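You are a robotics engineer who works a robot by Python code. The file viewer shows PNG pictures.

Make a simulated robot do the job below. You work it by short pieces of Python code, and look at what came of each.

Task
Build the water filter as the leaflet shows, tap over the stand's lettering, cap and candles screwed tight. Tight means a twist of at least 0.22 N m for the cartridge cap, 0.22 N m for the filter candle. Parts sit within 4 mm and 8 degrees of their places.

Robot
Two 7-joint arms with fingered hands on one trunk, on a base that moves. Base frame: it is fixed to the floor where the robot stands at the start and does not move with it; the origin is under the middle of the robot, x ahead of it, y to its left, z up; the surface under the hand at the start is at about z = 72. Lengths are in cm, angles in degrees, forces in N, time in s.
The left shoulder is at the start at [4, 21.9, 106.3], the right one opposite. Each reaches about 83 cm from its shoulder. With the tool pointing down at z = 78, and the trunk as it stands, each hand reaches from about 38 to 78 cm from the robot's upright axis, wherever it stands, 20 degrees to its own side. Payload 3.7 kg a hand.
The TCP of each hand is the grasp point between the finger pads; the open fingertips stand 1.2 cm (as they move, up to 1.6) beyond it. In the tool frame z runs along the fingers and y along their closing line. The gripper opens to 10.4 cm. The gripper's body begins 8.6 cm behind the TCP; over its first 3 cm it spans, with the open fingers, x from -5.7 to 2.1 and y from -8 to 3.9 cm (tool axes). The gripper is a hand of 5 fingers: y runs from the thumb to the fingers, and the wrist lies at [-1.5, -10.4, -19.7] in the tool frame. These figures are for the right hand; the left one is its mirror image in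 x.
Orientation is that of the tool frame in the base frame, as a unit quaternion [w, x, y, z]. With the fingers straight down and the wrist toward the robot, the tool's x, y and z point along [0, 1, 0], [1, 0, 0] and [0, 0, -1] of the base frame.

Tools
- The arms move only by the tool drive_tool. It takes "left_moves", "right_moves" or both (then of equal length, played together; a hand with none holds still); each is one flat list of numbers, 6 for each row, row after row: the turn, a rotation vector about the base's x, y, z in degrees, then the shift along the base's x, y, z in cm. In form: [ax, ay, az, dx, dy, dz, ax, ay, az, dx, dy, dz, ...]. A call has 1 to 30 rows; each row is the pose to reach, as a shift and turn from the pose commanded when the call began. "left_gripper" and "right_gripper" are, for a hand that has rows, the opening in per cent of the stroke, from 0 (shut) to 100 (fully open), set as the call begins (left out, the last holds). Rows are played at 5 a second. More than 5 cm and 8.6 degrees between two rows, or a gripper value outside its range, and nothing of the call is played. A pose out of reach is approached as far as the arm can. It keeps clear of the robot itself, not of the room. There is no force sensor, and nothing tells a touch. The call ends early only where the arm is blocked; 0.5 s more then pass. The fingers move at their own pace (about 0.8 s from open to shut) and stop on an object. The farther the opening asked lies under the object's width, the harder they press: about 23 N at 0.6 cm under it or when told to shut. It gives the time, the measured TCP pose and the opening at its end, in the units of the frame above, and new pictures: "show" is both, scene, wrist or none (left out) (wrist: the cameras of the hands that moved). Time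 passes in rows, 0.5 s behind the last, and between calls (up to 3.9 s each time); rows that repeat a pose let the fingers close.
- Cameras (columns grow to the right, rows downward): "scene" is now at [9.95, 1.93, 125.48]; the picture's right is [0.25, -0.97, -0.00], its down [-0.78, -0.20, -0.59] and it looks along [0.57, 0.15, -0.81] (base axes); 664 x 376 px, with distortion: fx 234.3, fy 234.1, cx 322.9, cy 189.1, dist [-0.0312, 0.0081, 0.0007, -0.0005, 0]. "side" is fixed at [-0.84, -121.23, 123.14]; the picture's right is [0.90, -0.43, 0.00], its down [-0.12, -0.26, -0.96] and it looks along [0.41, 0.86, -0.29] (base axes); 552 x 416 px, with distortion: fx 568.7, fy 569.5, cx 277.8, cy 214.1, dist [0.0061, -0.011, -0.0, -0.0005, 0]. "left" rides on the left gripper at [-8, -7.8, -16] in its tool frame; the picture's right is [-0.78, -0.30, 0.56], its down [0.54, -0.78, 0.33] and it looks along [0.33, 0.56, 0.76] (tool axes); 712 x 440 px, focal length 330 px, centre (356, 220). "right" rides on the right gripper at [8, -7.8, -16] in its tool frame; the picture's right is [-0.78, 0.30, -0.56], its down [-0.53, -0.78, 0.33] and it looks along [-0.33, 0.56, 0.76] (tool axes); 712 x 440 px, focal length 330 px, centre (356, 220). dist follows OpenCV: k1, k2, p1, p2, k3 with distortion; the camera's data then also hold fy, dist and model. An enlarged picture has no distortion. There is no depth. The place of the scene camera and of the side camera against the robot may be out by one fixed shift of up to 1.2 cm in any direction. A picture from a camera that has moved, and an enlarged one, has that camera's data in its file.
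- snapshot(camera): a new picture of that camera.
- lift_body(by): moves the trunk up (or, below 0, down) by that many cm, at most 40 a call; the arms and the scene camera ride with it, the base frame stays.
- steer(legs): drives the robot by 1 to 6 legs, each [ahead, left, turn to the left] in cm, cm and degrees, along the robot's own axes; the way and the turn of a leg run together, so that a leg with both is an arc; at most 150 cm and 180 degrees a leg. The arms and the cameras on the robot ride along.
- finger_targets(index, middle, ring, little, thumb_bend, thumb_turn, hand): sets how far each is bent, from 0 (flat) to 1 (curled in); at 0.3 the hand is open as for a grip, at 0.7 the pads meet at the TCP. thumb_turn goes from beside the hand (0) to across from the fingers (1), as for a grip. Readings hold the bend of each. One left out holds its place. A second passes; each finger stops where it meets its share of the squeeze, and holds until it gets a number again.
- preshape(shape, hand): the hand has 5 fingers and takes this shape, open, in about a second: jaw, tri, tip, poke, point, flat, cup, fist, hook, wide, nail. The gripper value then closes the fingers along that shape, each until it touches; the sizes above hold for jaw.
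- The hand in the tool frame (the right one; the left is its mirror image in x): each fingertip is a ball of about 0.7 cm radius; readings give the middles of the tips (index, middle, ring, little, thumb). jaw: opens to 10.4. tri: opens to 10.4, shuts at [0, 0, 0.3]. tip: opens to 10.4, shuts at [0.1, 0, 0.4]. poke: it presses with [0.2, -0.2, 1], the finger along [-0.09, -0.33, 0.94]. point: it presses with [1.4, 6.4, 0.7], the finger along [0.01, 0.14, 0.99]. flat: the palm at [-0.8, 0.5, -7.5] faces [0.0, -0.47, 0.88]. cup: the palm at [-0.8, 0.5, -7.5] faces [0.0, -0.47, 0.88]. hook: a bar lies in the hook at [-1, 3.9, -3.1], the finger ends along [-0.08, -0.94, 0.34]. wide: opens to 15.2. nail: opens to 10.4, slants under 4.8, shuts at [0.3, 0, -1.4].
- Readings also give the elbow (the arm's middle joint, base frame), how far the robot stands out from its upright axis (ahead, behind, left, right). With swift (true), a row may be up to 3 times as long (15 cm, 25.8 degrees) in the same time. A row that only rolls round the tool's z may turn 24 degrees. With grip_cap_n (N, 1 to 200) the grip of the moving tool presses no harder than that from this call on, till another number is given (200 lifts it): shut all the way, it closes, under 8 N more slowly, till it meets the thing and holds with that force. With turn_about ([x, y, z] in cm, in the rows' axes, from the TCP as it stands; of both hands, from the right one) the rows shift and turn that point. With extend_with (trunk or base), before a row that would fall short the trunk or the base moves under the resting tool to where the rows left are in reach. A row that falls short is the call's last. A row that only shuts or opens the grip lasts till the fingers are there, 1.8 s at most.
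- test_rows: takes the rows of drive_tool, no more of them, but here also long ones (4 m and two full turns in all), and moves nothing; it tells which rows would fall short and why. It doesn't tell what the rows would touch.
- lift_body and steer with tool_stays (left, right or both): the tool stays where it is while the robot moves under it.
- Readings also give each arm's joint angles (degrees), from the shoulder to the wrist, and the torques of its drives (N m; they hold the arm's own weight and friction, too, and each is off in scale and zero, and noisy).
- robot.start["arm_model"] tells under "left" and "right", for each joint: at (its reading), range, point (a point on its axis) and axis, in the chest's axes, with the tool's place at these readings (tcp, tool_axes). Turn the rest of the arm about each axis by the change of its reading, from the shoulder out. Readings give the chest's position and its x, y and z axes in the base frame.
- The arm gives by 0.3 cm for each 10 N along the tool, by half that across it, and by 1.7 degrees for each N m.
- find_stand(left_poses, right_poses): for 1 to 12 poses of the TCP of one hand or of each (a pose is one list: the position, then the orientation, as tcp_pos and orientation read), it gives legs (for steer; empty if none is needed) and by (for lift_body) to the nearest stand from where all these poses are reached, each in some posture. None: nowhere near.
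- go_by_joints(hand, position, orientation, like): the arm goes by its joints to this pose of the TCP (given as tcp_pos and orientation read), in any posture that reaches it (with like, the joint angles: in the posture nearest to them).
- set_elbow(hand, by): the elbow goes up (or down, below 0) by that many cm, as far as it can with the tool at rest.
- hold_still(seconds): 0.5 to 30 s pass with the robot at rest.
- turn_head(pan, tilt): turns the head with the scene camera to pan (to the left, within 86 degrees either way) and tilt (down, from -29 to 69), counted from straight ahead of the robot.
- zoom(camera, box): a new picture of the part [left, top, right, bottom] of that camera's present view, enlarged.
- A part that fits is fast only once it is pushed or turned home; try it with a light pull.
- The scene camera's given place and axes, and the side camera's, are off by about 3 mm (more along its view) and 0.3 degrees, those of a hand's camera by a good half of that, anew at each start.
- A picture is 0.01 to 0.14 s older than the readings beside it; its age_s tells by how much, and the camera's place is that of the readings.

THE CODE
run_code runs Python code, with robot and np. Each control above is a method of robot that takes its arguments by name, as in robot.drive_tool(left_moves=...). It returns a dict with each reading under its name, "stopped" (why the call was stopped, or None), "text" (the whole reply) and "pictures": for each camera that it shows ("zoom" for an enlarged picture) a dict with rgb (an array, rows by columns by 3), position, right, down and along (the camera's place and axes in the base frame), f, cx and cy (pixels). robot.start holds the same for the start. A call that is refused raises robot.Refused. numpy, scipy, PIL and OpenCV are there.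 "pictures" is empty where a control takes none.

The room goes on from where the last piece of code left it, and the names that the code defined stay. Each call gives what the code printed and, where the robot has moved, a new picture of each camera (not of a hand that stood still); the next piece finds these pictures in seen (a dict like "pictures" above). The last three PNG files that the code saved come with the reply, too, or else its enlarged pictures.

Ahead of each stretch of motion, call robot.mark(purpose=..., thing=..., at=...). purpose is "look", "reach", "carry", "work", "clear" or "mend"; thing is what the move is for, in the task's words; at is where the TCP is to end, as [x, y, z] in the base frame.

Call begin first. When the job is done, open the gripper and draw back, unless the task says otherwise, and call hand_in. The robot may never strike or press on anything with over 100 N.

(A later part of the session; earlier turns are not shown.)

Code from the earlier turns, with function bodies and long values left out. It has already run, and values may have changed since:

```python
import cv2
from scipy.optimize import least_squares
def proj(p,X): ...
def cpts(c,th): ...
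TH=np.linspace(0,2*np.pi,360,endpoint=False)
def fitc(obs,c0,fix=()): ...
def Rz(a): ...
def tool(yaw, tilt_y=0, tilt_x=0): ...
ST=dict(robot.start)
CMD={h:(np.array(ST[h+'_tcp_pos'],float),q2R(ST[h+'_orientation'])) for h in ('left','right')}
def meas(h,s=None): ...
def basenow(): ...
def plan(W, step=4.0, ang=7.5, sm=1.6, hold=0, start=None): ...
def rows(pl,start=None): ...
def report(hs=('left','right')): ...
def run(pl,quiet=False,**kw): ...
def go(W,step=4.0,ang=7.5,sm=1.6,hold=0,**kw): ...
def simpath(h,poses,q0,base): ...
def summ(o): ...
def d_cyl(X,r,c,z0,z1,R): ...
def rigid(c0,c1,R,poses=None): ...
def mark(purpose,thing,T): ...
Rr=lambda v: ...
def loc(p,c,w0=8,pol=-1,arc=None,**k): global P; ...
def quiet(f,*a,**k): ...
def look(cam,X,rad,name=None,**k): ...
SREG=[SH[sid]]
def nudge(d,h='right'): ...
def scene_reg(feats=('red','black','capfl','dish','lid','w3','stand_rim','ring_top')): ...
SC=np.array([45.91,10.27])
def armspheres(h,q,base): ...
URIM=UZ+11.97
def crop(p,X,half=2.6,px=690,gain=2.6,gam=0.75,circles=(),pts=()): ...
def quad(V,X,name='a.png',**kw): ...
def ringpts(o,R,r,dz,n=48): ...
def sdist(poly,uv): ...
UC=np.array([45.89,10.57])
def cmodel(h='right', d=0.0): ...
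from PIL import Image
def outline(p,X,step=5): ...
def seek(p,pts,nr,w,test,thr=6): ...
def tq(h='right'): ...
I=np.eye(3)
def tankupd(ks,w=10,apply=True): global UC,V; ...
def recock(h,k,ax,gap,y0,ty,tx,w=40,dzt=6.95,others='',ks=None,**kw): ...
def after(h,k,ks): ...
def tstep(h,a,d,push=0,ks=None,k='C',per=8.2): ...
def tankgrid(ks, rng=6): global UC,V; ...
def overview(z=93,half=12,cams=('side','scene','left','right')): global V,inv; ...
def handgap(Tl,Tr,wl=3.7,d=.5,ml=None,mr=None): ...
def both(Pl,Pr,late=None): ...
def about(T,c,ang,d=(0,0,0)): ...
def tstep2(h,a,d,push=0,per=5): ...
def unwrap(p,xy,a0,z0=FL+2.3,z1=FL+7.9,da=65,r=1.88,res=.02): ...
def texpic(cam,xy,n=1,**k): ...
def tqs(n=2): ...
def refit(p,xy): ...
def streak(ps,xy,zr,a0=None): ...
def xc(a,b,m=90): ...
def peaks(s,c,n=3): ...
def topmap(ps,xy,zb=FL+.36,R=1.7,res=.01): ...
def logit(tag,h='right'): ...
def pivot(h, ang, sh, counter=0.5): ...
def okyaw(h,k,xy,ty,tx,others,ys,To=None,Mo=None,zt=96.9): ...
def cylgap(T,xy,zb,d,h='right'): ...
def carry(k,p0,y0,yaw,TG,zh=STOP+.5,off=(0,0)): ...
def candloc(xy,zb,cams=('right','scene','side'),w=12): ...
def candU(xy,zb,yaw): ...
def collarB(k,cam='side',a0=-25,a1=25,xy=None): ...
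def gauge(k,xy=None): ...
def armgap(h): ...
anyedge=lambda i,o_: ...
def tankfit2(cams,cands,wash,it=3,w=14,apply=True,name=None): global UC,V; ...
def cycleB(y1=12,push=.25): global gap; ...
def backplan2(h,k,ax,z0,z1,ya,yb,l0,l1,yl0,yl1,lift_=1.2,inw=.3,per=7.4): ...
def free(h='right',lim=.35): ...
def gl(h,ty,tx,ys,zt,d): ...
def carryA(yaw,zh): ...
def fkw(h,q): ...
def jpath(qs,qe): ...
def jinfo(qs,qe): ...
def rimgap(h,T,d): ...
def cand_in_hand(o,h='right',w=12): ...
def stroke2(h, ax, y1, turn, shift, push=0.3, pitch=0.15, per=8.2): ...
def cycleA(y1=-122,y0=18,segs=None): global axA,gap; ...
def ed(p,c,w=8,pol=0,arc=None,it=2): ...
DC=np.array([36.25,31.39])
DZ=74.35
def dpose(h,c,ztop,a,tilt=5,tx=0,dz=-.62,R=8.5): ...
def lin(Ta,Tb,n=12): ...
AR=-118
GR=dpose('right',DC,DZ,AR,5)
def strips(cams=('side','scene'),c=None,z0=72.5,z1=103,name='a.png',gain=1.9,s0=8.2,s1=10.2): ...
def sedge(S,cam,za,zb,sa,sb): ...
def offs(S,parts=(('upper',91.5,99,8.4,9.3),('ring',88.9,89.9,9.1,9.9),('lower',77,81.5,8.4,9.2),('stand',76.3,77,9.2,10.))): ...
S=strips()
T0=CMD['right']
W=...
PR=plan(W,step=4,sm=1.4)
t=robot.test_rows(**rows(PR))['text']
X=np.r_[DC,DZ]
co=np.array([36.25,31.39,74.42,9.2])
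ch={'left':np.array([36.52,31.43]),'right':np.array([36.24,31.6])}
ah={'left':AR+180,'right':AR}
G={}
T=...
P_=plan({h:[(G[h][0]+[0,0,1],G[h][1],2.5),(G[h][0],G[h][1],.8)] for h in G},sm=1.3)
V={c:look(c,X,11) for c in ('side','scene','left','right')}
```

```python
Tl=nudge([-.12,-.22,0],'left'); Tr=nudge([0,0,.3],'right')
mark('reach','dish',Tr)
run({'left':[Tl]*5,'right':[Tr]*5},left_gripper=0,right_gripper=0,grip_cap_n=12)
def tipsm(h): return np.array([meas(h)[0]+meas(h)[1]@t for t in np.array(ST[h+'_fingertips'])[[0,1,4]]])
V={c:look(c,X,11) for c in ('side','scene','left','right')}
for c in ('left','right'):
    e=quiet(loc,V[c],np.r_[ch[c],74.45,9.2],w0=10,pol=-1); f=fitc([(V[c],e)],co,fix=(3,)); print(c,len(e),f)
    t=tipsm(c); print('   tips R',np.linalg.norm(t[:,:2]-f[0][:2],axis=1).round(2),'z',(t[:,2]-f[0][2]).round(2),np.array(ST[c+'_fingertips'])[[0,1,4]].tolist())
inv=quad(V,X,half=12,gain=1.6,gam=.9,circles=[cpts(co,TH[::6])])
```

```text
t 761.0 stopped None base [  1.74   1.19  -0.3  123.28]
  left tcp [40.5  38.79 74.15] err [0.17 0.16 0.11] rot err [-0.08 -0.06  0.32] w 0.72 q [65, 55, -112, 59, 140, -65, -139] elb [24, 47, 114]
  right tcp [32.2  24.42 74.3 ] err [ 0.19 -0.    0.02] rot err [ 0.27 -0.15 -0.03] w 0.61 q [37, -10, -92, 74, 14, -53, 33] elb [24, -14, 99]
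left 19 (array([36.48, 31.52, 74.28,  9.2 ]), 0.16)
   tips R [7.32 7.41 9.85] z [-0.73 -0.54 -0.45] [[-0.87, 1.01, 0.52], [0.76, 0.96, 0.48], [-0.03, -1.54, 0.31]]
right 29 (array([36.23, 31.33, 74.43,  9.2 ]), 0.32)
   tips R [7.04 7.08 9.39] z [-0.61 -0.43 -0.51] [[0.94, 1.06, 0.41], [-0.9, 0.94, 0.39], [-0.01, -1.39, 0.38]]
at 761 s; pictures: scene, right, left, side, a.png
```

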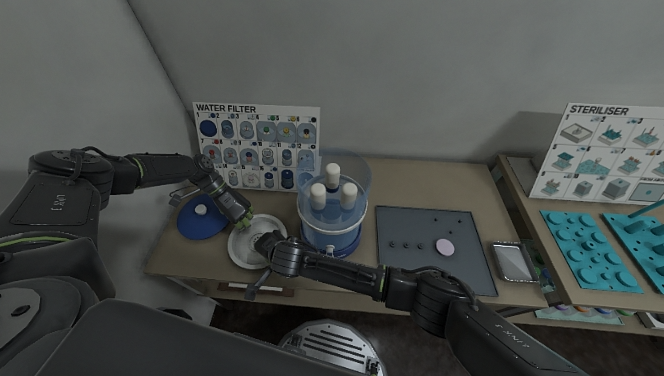

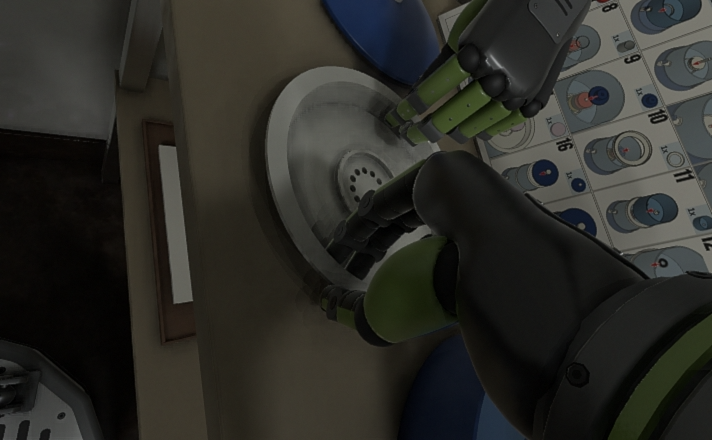

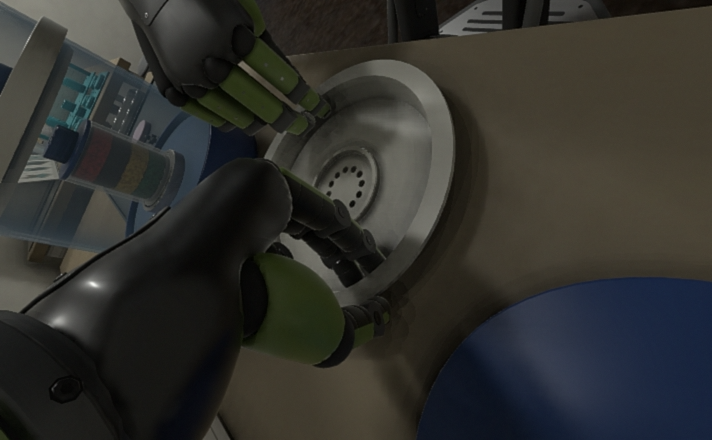

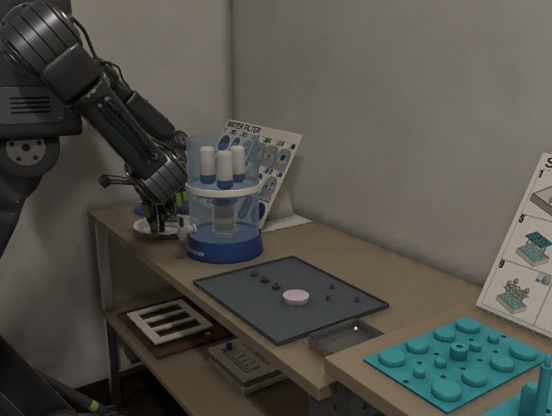

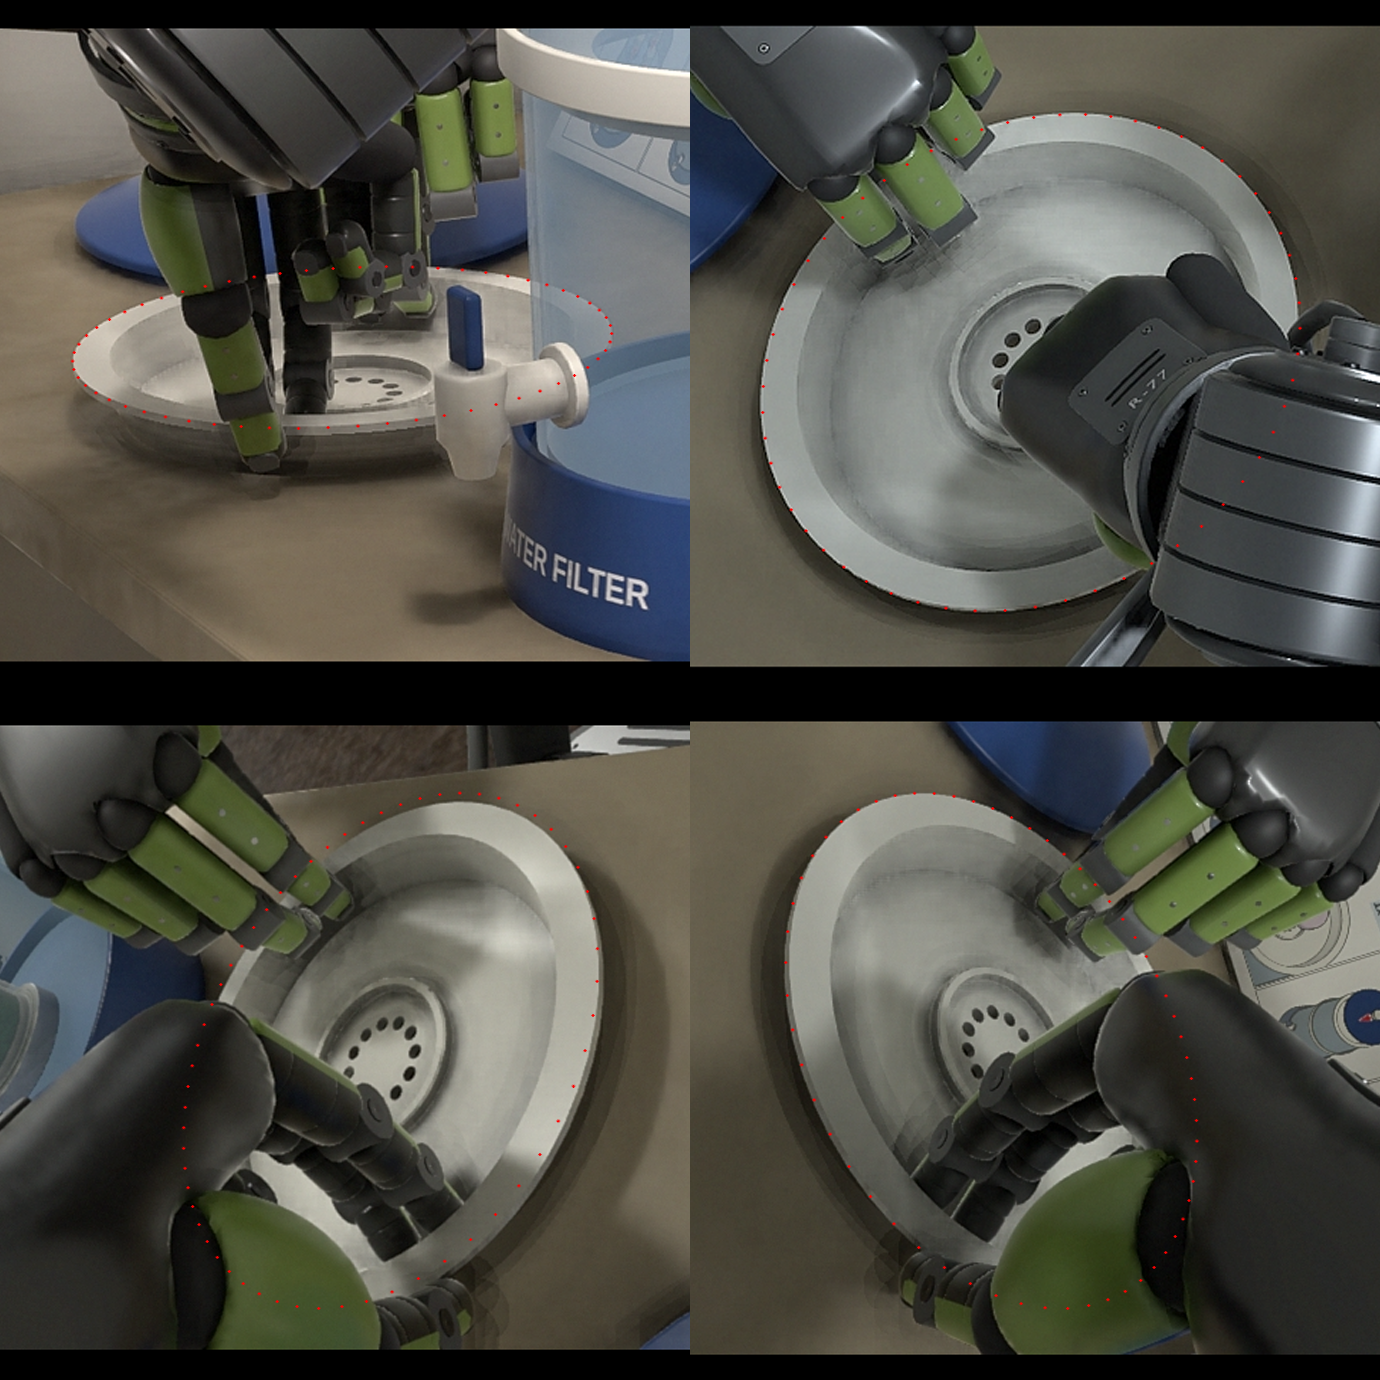

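```python
D0=np.array([36.25,31.39,74.42]); H0={h:(CMD[h][0].copy(),CMD[h][1].copy()) for h in CMD}
def dishat(c,ang=0,R=None):
    return rigid(D0,c,Rz(ang) if R is None else R@Rz(ang),H0)
def dW(L):
    return {h:[tuple(dishat(c,a)[h])+((st,) if st else ()) for c,a,st in L] for h in CMD}
L=[(D0+[0,0,4],0,1.5),(D0+[-.5,0,22],0,4),(D0+[0,-3,31],2,4),(np.r_[46.0,10.3,105.5],15,4),(np.r_[46.0,10.3,101.3],15,2)]
P_=plan(dW(L)); print(len(P_['left']),robot.test_rows(**rows(P_))['text'][:300])
for h in CMD:
    o=simpath(h,P_[h],np.array(ST[h+'_joint angles']),basenow()); print(h,summ(o),[x[0].round().astype(int).tolist() for x in o[::4]],min(round(float(d_cyl(*armspheres(h,x[0],basenow()),UC,60,URIM,9.5)),1) for x in o),[round(rimgap(h,T,-1),1) for T in P_[h]])
mark('carry','dish',dishat(np.r_[46.0,10.3,101.3],15)['right'])
go(dW(L[:1]),sm=1.3)
X=D0+[0,0,4]
V={c:look(c,X,11) for c in ('side','scene','left','right')}
for h in CMD: print(np.array(ST[h+'_fingertips'])[[0,1,4]].tolist())
inv=quad(V,X,half=12,gain=1.6,gam=.9,circles=[cpts(np.r_[X,9.2],TH[::6])])
```

```text
19 every row is in reach
left fingertips at the last pose, as now bent (base frame): [[47.1, 17.8, 100.3], [48.7, 17.4, 100.5], [50.2, 18.8, 106.7], [51.3, 18.8, 107.4], [48.5, 20.0, 100.6]]
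right fingertips at the last pose, as now bent (base frame): [[43.1, 3.7, 100.7], [44.8, 3.2, 100.8], [45.5, 1.4
left err 0.00 margin 18 elbow 60..95 v 41..50 z>110 [[50, 56, -83, 60, 121, -72, -132], [41, 64, -57, 77, 110, -84, -117], [58, 73, -57, 91, 118, -95, -101], [73, 64, -64, 96, 119, -89, -78], [73, 49, -66, 93, 110, -80, -64]] 17.1 [14.9, 14.9, 14.9, 14.9, 14.9, 14.9, 15.0, 15.1, 14.9, 14.5, 13.0, 10.0, 7.1, 4.8, 3.2, 2.5, 1.3, 0.0, 0.0]
right err 0.00 margin 11 elbow 75..113 v -41..-17 z>98 [[35, -9, -88, 75, 13, -55, 29], [39, -9, -83, 90, 18, -71, 28], [72, -10, -85, 104, 44, -80, 46], [88, 13, -85, 114, 67, -66, 33], [80, 31, -79, 111, 79, -62, 0]] 5.6 [5.7, 5.7, 5.7, 5.8, 5.8, 5.9, 6.3, 7.1, 7.2, 8.2, 6.6, 4.1, 3.2, 3.3, 3.4, 2.9, 1.5, 0.1, -0.1]
t 762.3 stopped None base [  1.76   1.22  -0.3  123.27]
  left tcp [40.22 38.83 78.14] err [-0.11  0.2   0.1 ] rot err [-0.19 -0.03  0.31] w 0.8 q [70, 60, -111, 68, 136, -66, -133] elb [22, 49, 117]
  right tcp [31.99 24.53 78.27] err [-0.02  0.11 -0.01] rot err [ 0.27 -0.15 -0.03] w 0.48 q [40, -9, -90, 82, 16, -60, 32] elb [25, -14, 99]
[[-0.7, 0.98, 0.42], [0.88, 0.9, 0.47], [-0.07, -1.34, 0.25]]
[[0.84, 0.99, 0.53], [-0.9, 0.94, 0.39], [-0.02, -1.3, 0.3]]
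at 762 s; pictures: scene, right, left, side, a.png
```

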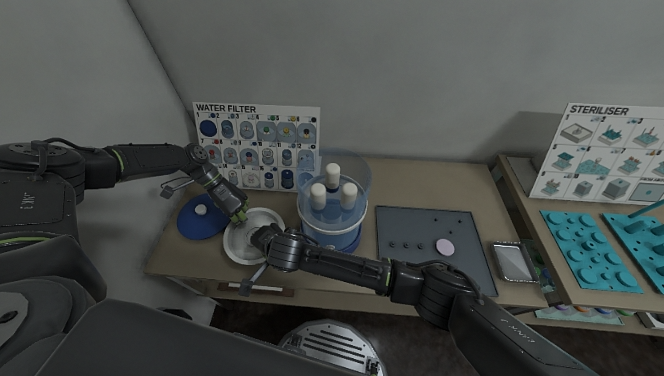

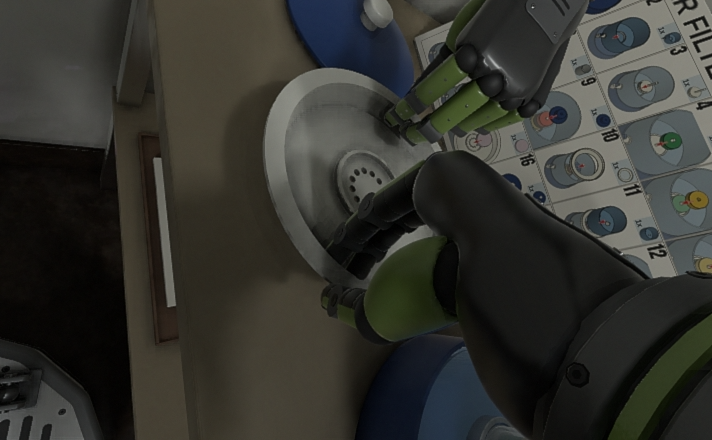

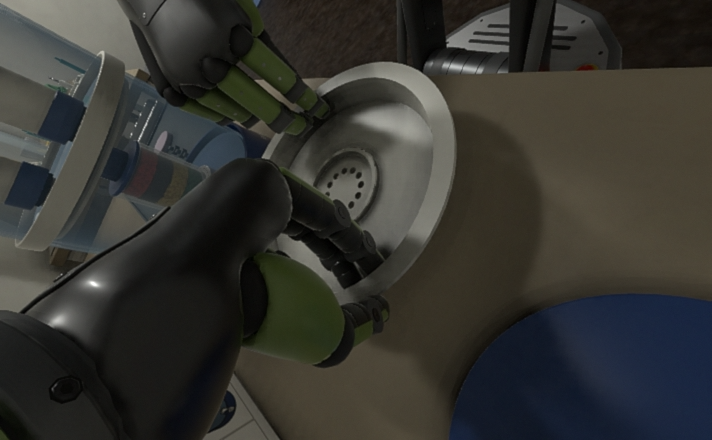

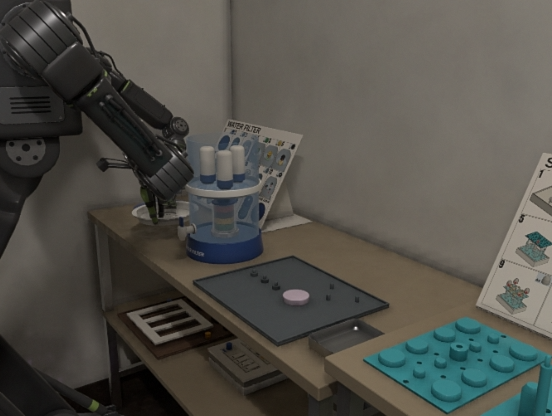

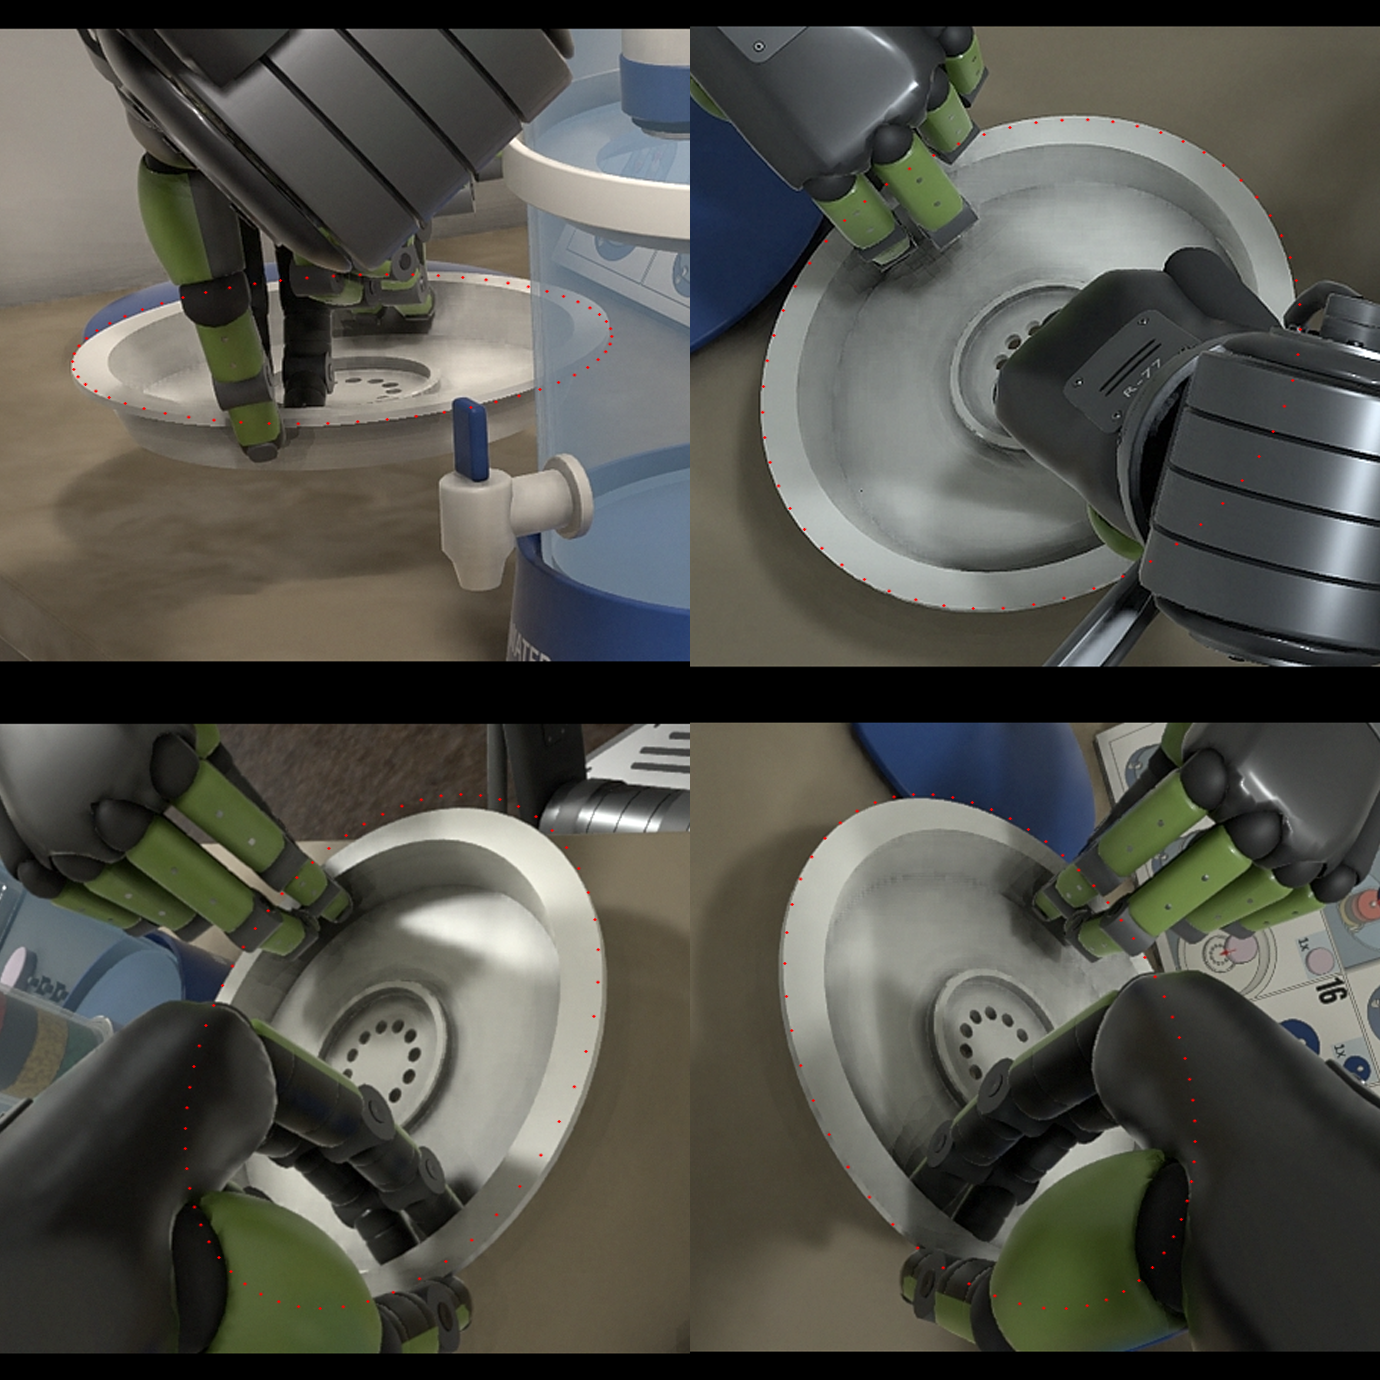

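```python
DT=np.array([46.02,10.28,104.7]); DA=15
L=[(D0+[-.5,0,22],0,3.2),(D0+[0,-2.5,31.5],2,3.2),(np.r_[DT[:2]+[-1,2],106],DA-1,3.2),(DT,DA,1.5)]
P_=plan(dW(L)); n=len(P_['left']); print(n)
cs=[(P_['left'][i][0]+P_['right'][i][0])/2+[0,0,.25] for i in range(n)]
print([round(float(d_cyl(ringpts(c,I,9.2,-2),np.zeros(48),UC,60,URIM,9.45)),1) for c in cs])
t=robot.test_rows(**rows(P_))['text']; assert 'every row is in reach' in t,t
run(P_)
for h in CMD: print(np.array(ST[h+'_fingertips'])[[0,1,4]].tolist())
X=DT-[0,0,1.5]
V={c:look(c,X,11) for c in ('side','scene','left','right')}
inv=quad(V,X,half=12,gain=1.6,gam=.9,circles=[cpts(np.r_[DT,9.2],TH[::6]),cpts(np.r_[DT[:2],URIM,8.8],TH[::6])])
```

```text
19
[4.8, 4.9, 4.9, 4.9, 5.0, 5.0, 4.7, 4.0, 3.2, 3.0, 2.9, 2.9, 2.9, 2.9, 2.9, 2.9, 2.5, 1.8, 1.6]
t 766.5 stopped None base [  1.95   0.93  -0.3  123.4 ]
  left tcp [ 48.18  18.64 104.11] err [ 0.09  0.31 -0.21] rot err [-0.27 -0.27  0.12] w 0.78 q [101, 52, -104, 94, 130, -64, -73] elb [27, 47, 127]
  right tcp [ 43.91   2.59 104.34] err [ 0.18  0.13 -0.22] rot err [-0.02 -0.19 -0.22] w 0.52 q [85, 31, -82, 111, 81, -59, 2] elb [34, -36, 121]
[[-0.7, 0.98, 0.42], [0.88, 0.9, 0.47], [-0.07, -1.34, 0.25]]
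[[0.89, 0.97, 0.43], [-0.9, 0.94, 0.39], [-0.12, -1.28, 0.29]]
at 767 s; pictures: scene, right, left, side, a.png
```

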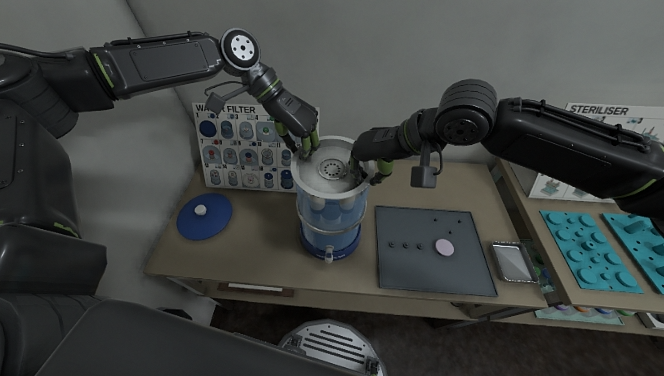

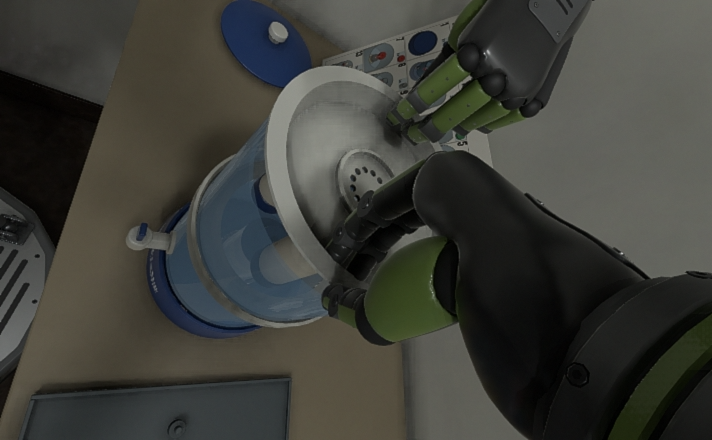

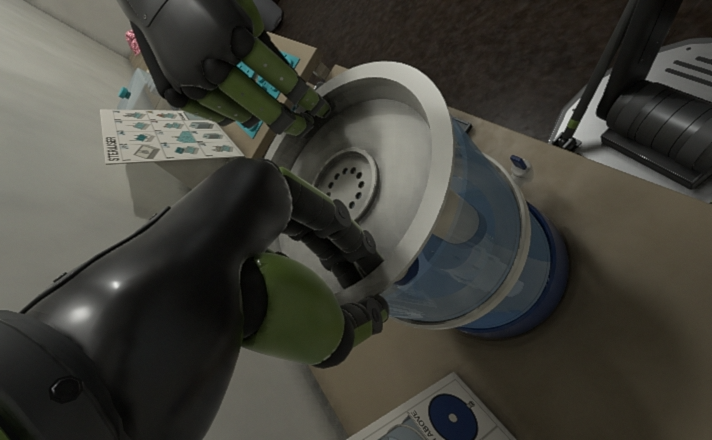

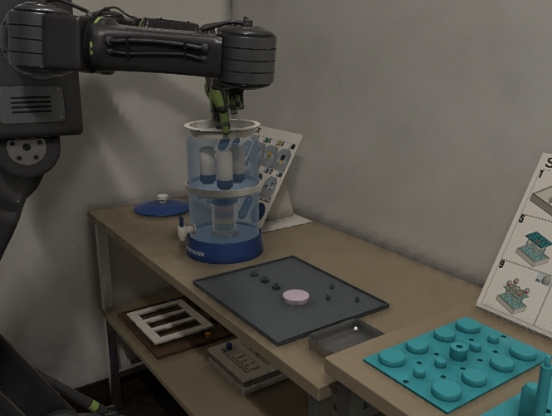

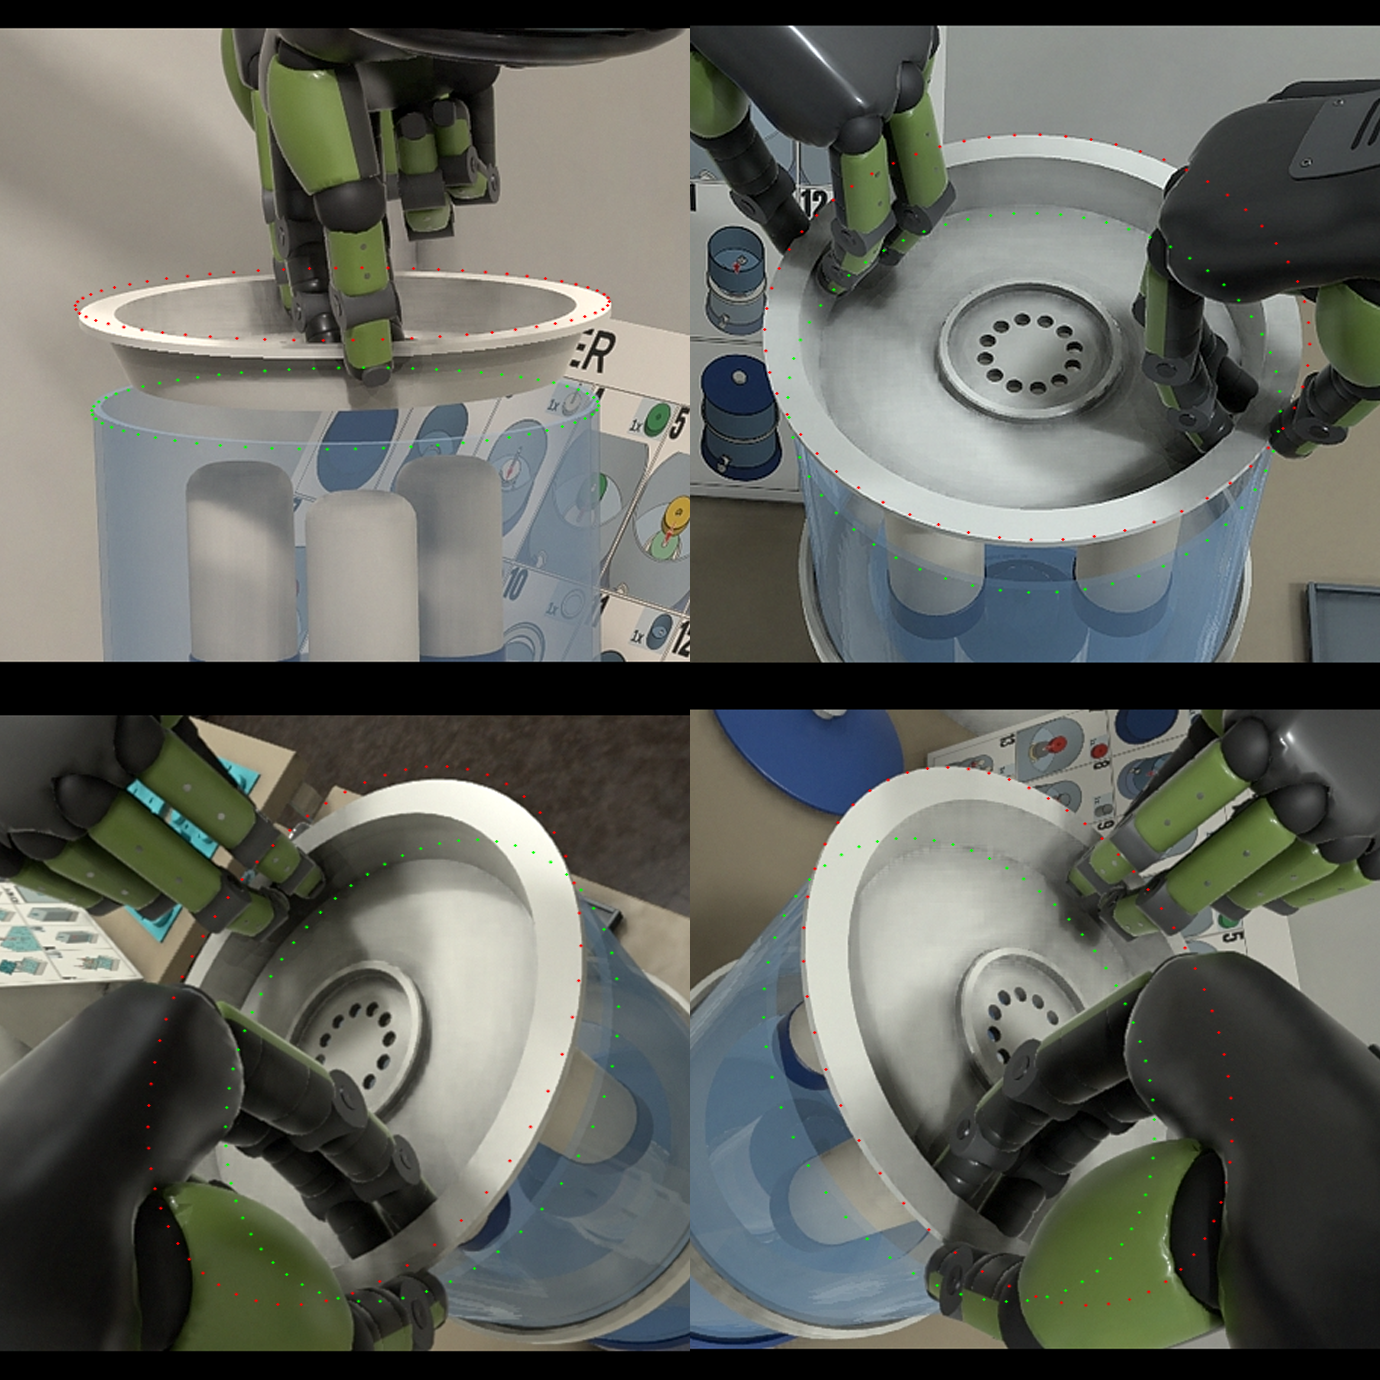

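```python
quiet(scene_reg,('lid','pad','stand_rim')); print(SREG)
S=strips(z0=92,z1=109)
for cam in ('side','scene'): print(cam,sedge(S,cam,93,97,8.4,9.2))
def dishfit(c0,w0=8,show=True):
    global VD
    VD={c:look(c,np.array(c0[:3])-[0,0,.5],10.5) for c in ('side','scene')}
    v=np.r_[c0[:3],0,0]
    for w in (w0,4,3):
        D=[]
        for c,p in VD.items():
            o=v[:3]+[0,0,.15 if c=='side' else 0]; R=Rr([v[3],v[4],0]); X=np.vstack([ringpts(o,R,9.2,0,180),ringpts(o,R,9.2,-.25,180)])
            e=seek(p,*outline(p,X,6),w,lambda i,o_:(i.sum(1)>o_.sum(1)+6)&(i.min(1)>70),4); D.append((c,p,e))
        def f(v):
            out=[]
            for c,p,e in D:
                o=v[:3]+[0,0,.15 if c=='side' else 0]; R=Rr([v[3],v[4],0]); out.append(sdist(proj(p,np.vstack([ringpts(o,R,9.2,0,180),ringpts(o,R,9.2,-.25,180)])),e))
            return np.concatenate(out)
        s=least_squares(f,v,loss='cauchy',f_scale=1.5 if w>4 else .8,x_scale=[.1,.1,.1,1,1]); v=s.x
    print('dish',v.round(2),'inl',(np.abs(s.fun)<1.2).sum(),[len(d[2]) for d in D]); 
    ims=[]
    for c,p,e in D:
        im=(255*np.clip(p['rgb']*1.6/255.,0,1)**.9).astype(np.uint8).copy()
        for a in proj(p,ringpts(v[:3]+[0,0,.15 if c=='side' else 0],Rr([v[3],v[4],0]),9.2,0,90)): cv2.circle(im,(int(a[0]),int(a[1])),1,(255,0,0),-1)
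        for a in e: cv2.circle(im,(int(a[0]),int(a[1])),1,(0,255,0),-1)
        ims.append(cv2.resize(im,(900,int(900*im.shape[0]/im.shape[1]))))
    H=max(i.shape[0] for i in ims); Image.fromarray(np.hstack([np.pad(i,((0,H-i.shape[0]),(0,0),(0,0))) for i in ims])).save('b.png')
    return v
vd=dishfit(np.r_[46.1,10.45,104.4])
```

```text
[array([ 0.15,  0.07,  0.14,  0.08, -0.15,  0.03])]
side L 8.67 R 8.91 -> R 8.79 left by -0.12
scene L 8.75 R 8.70 -> R 8.72 left by +0.03
dish [ 46.36  10.52 104.28   0.48  -0.52] inl 171 [100, 102]
at 767 s; pictures: a.png, b.png
```

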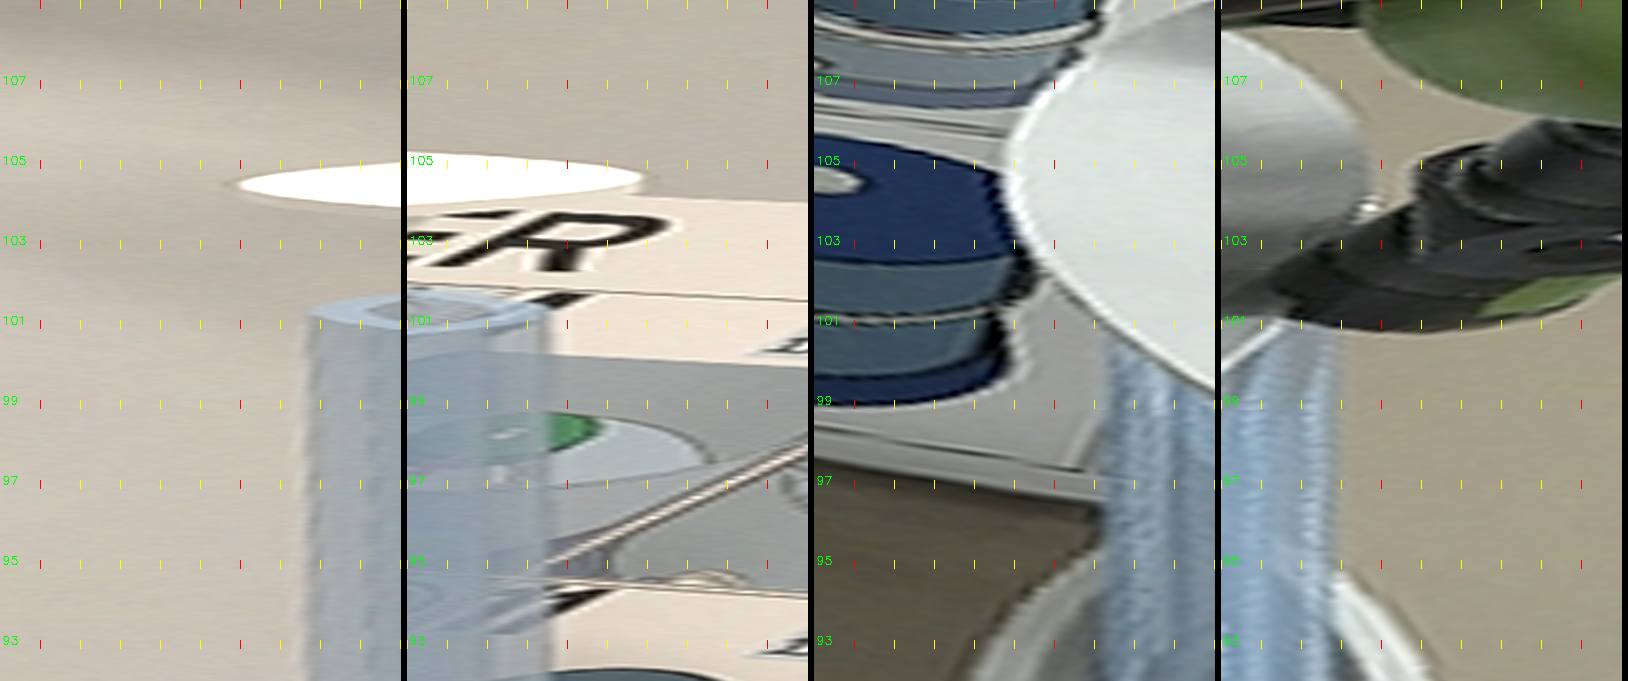

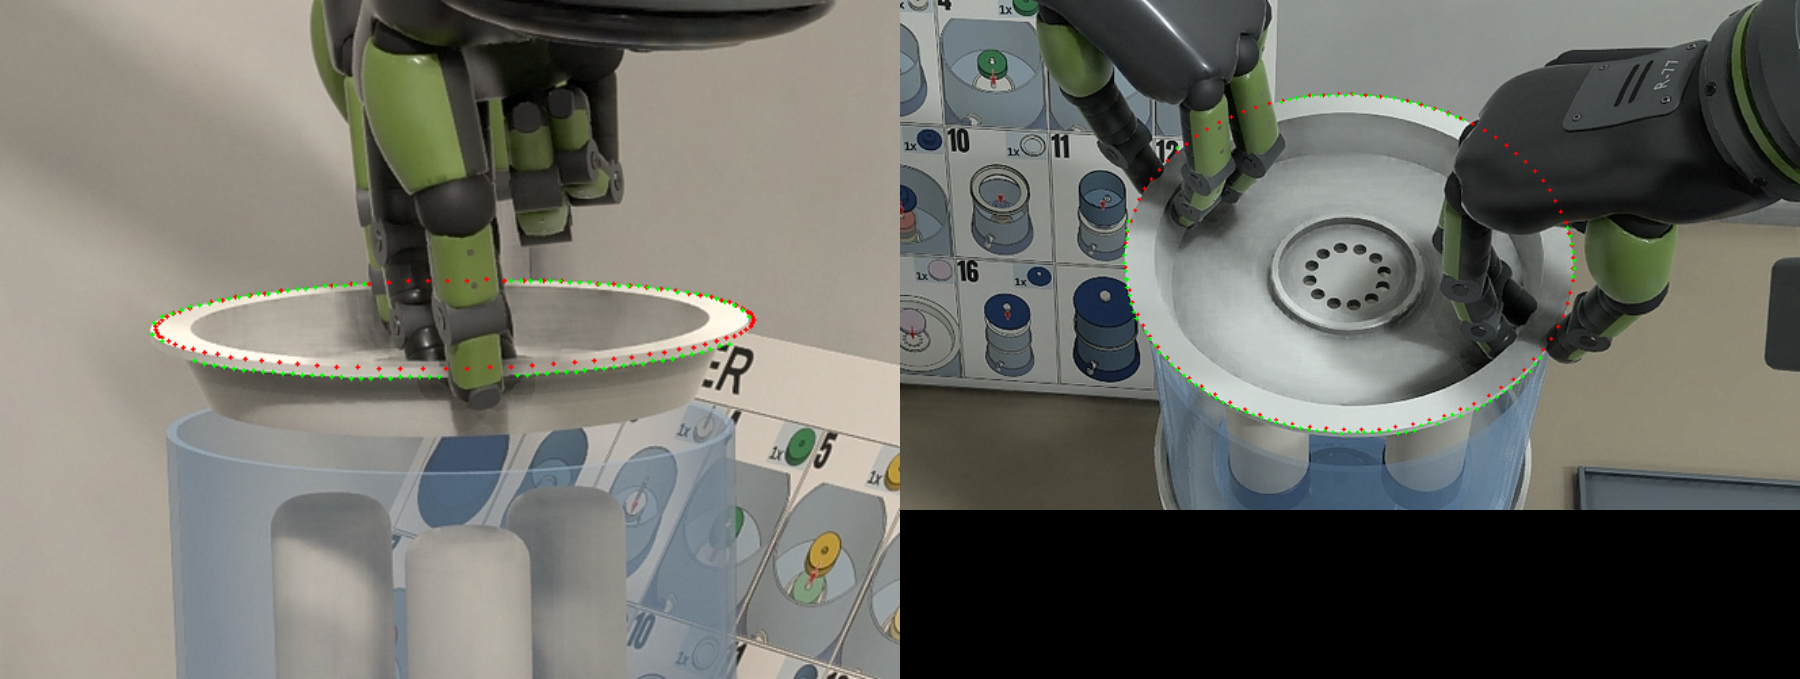

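```python
DT=DT+[-.17,-.17,-1.95]
mark('carry','dish',dishat(DT,DA)['right'])
go(dW([(DT+[0,0,1],DA,1),(DT,DA,.7)]),sm=1.2)
S=strips(z0=92,z1=109)
for cam in ('side','scene'): print(cam,sedge(S,cam,93,97,8.4,9.2))
vd=dishfit(np.r_[46.2,10.35,102.35])
V={h:look(h,tipsm(h)[2],3) for h in CMD}; V['scene']=look('scene',tipsm('right')[2],3); V['side']=look('side',tipsm('right')[2],3)
ims=[crop(V[c],tipsm('left' if c=='left' else 'right')[2],half=3,px=500,gain=2.2)[0] for c in V]; Image.fromarray(np.hstack(ims)).save('c.png')
```

```text
t 767.8 stopped None base [  1.94   0.94  -0.3  123.4 ]
  left tcp [ 48.05  18.41 102.25] err [ 0.13  0.25 -0.12] rot err [-0.16 -0.29  0.13] w 0.79 q [99, 52, -104, 94, 128, -62, -74] elb [27, 46, 126]
  right tcp [ 43.73   2.33 102.35] err [ 0.17  0.04 -0.26] rot err [-0.13 -0.18 -0.34] w 0.52 q [83, 32, -84, 112, 79, -58, 2] elb [33, -36, 120]
side L 8.67 R 8.90 -> R 8.79 left by -0.12
scene L 8.76 R 8.69 -> R 8.73 left by +0.04
dish [ 46.15  10.36 102.44   0.43  -0.18] inl 174 [102, 105]
at 768 s; pictures: scene, right, left, side, a.png, b.png, c.png
```

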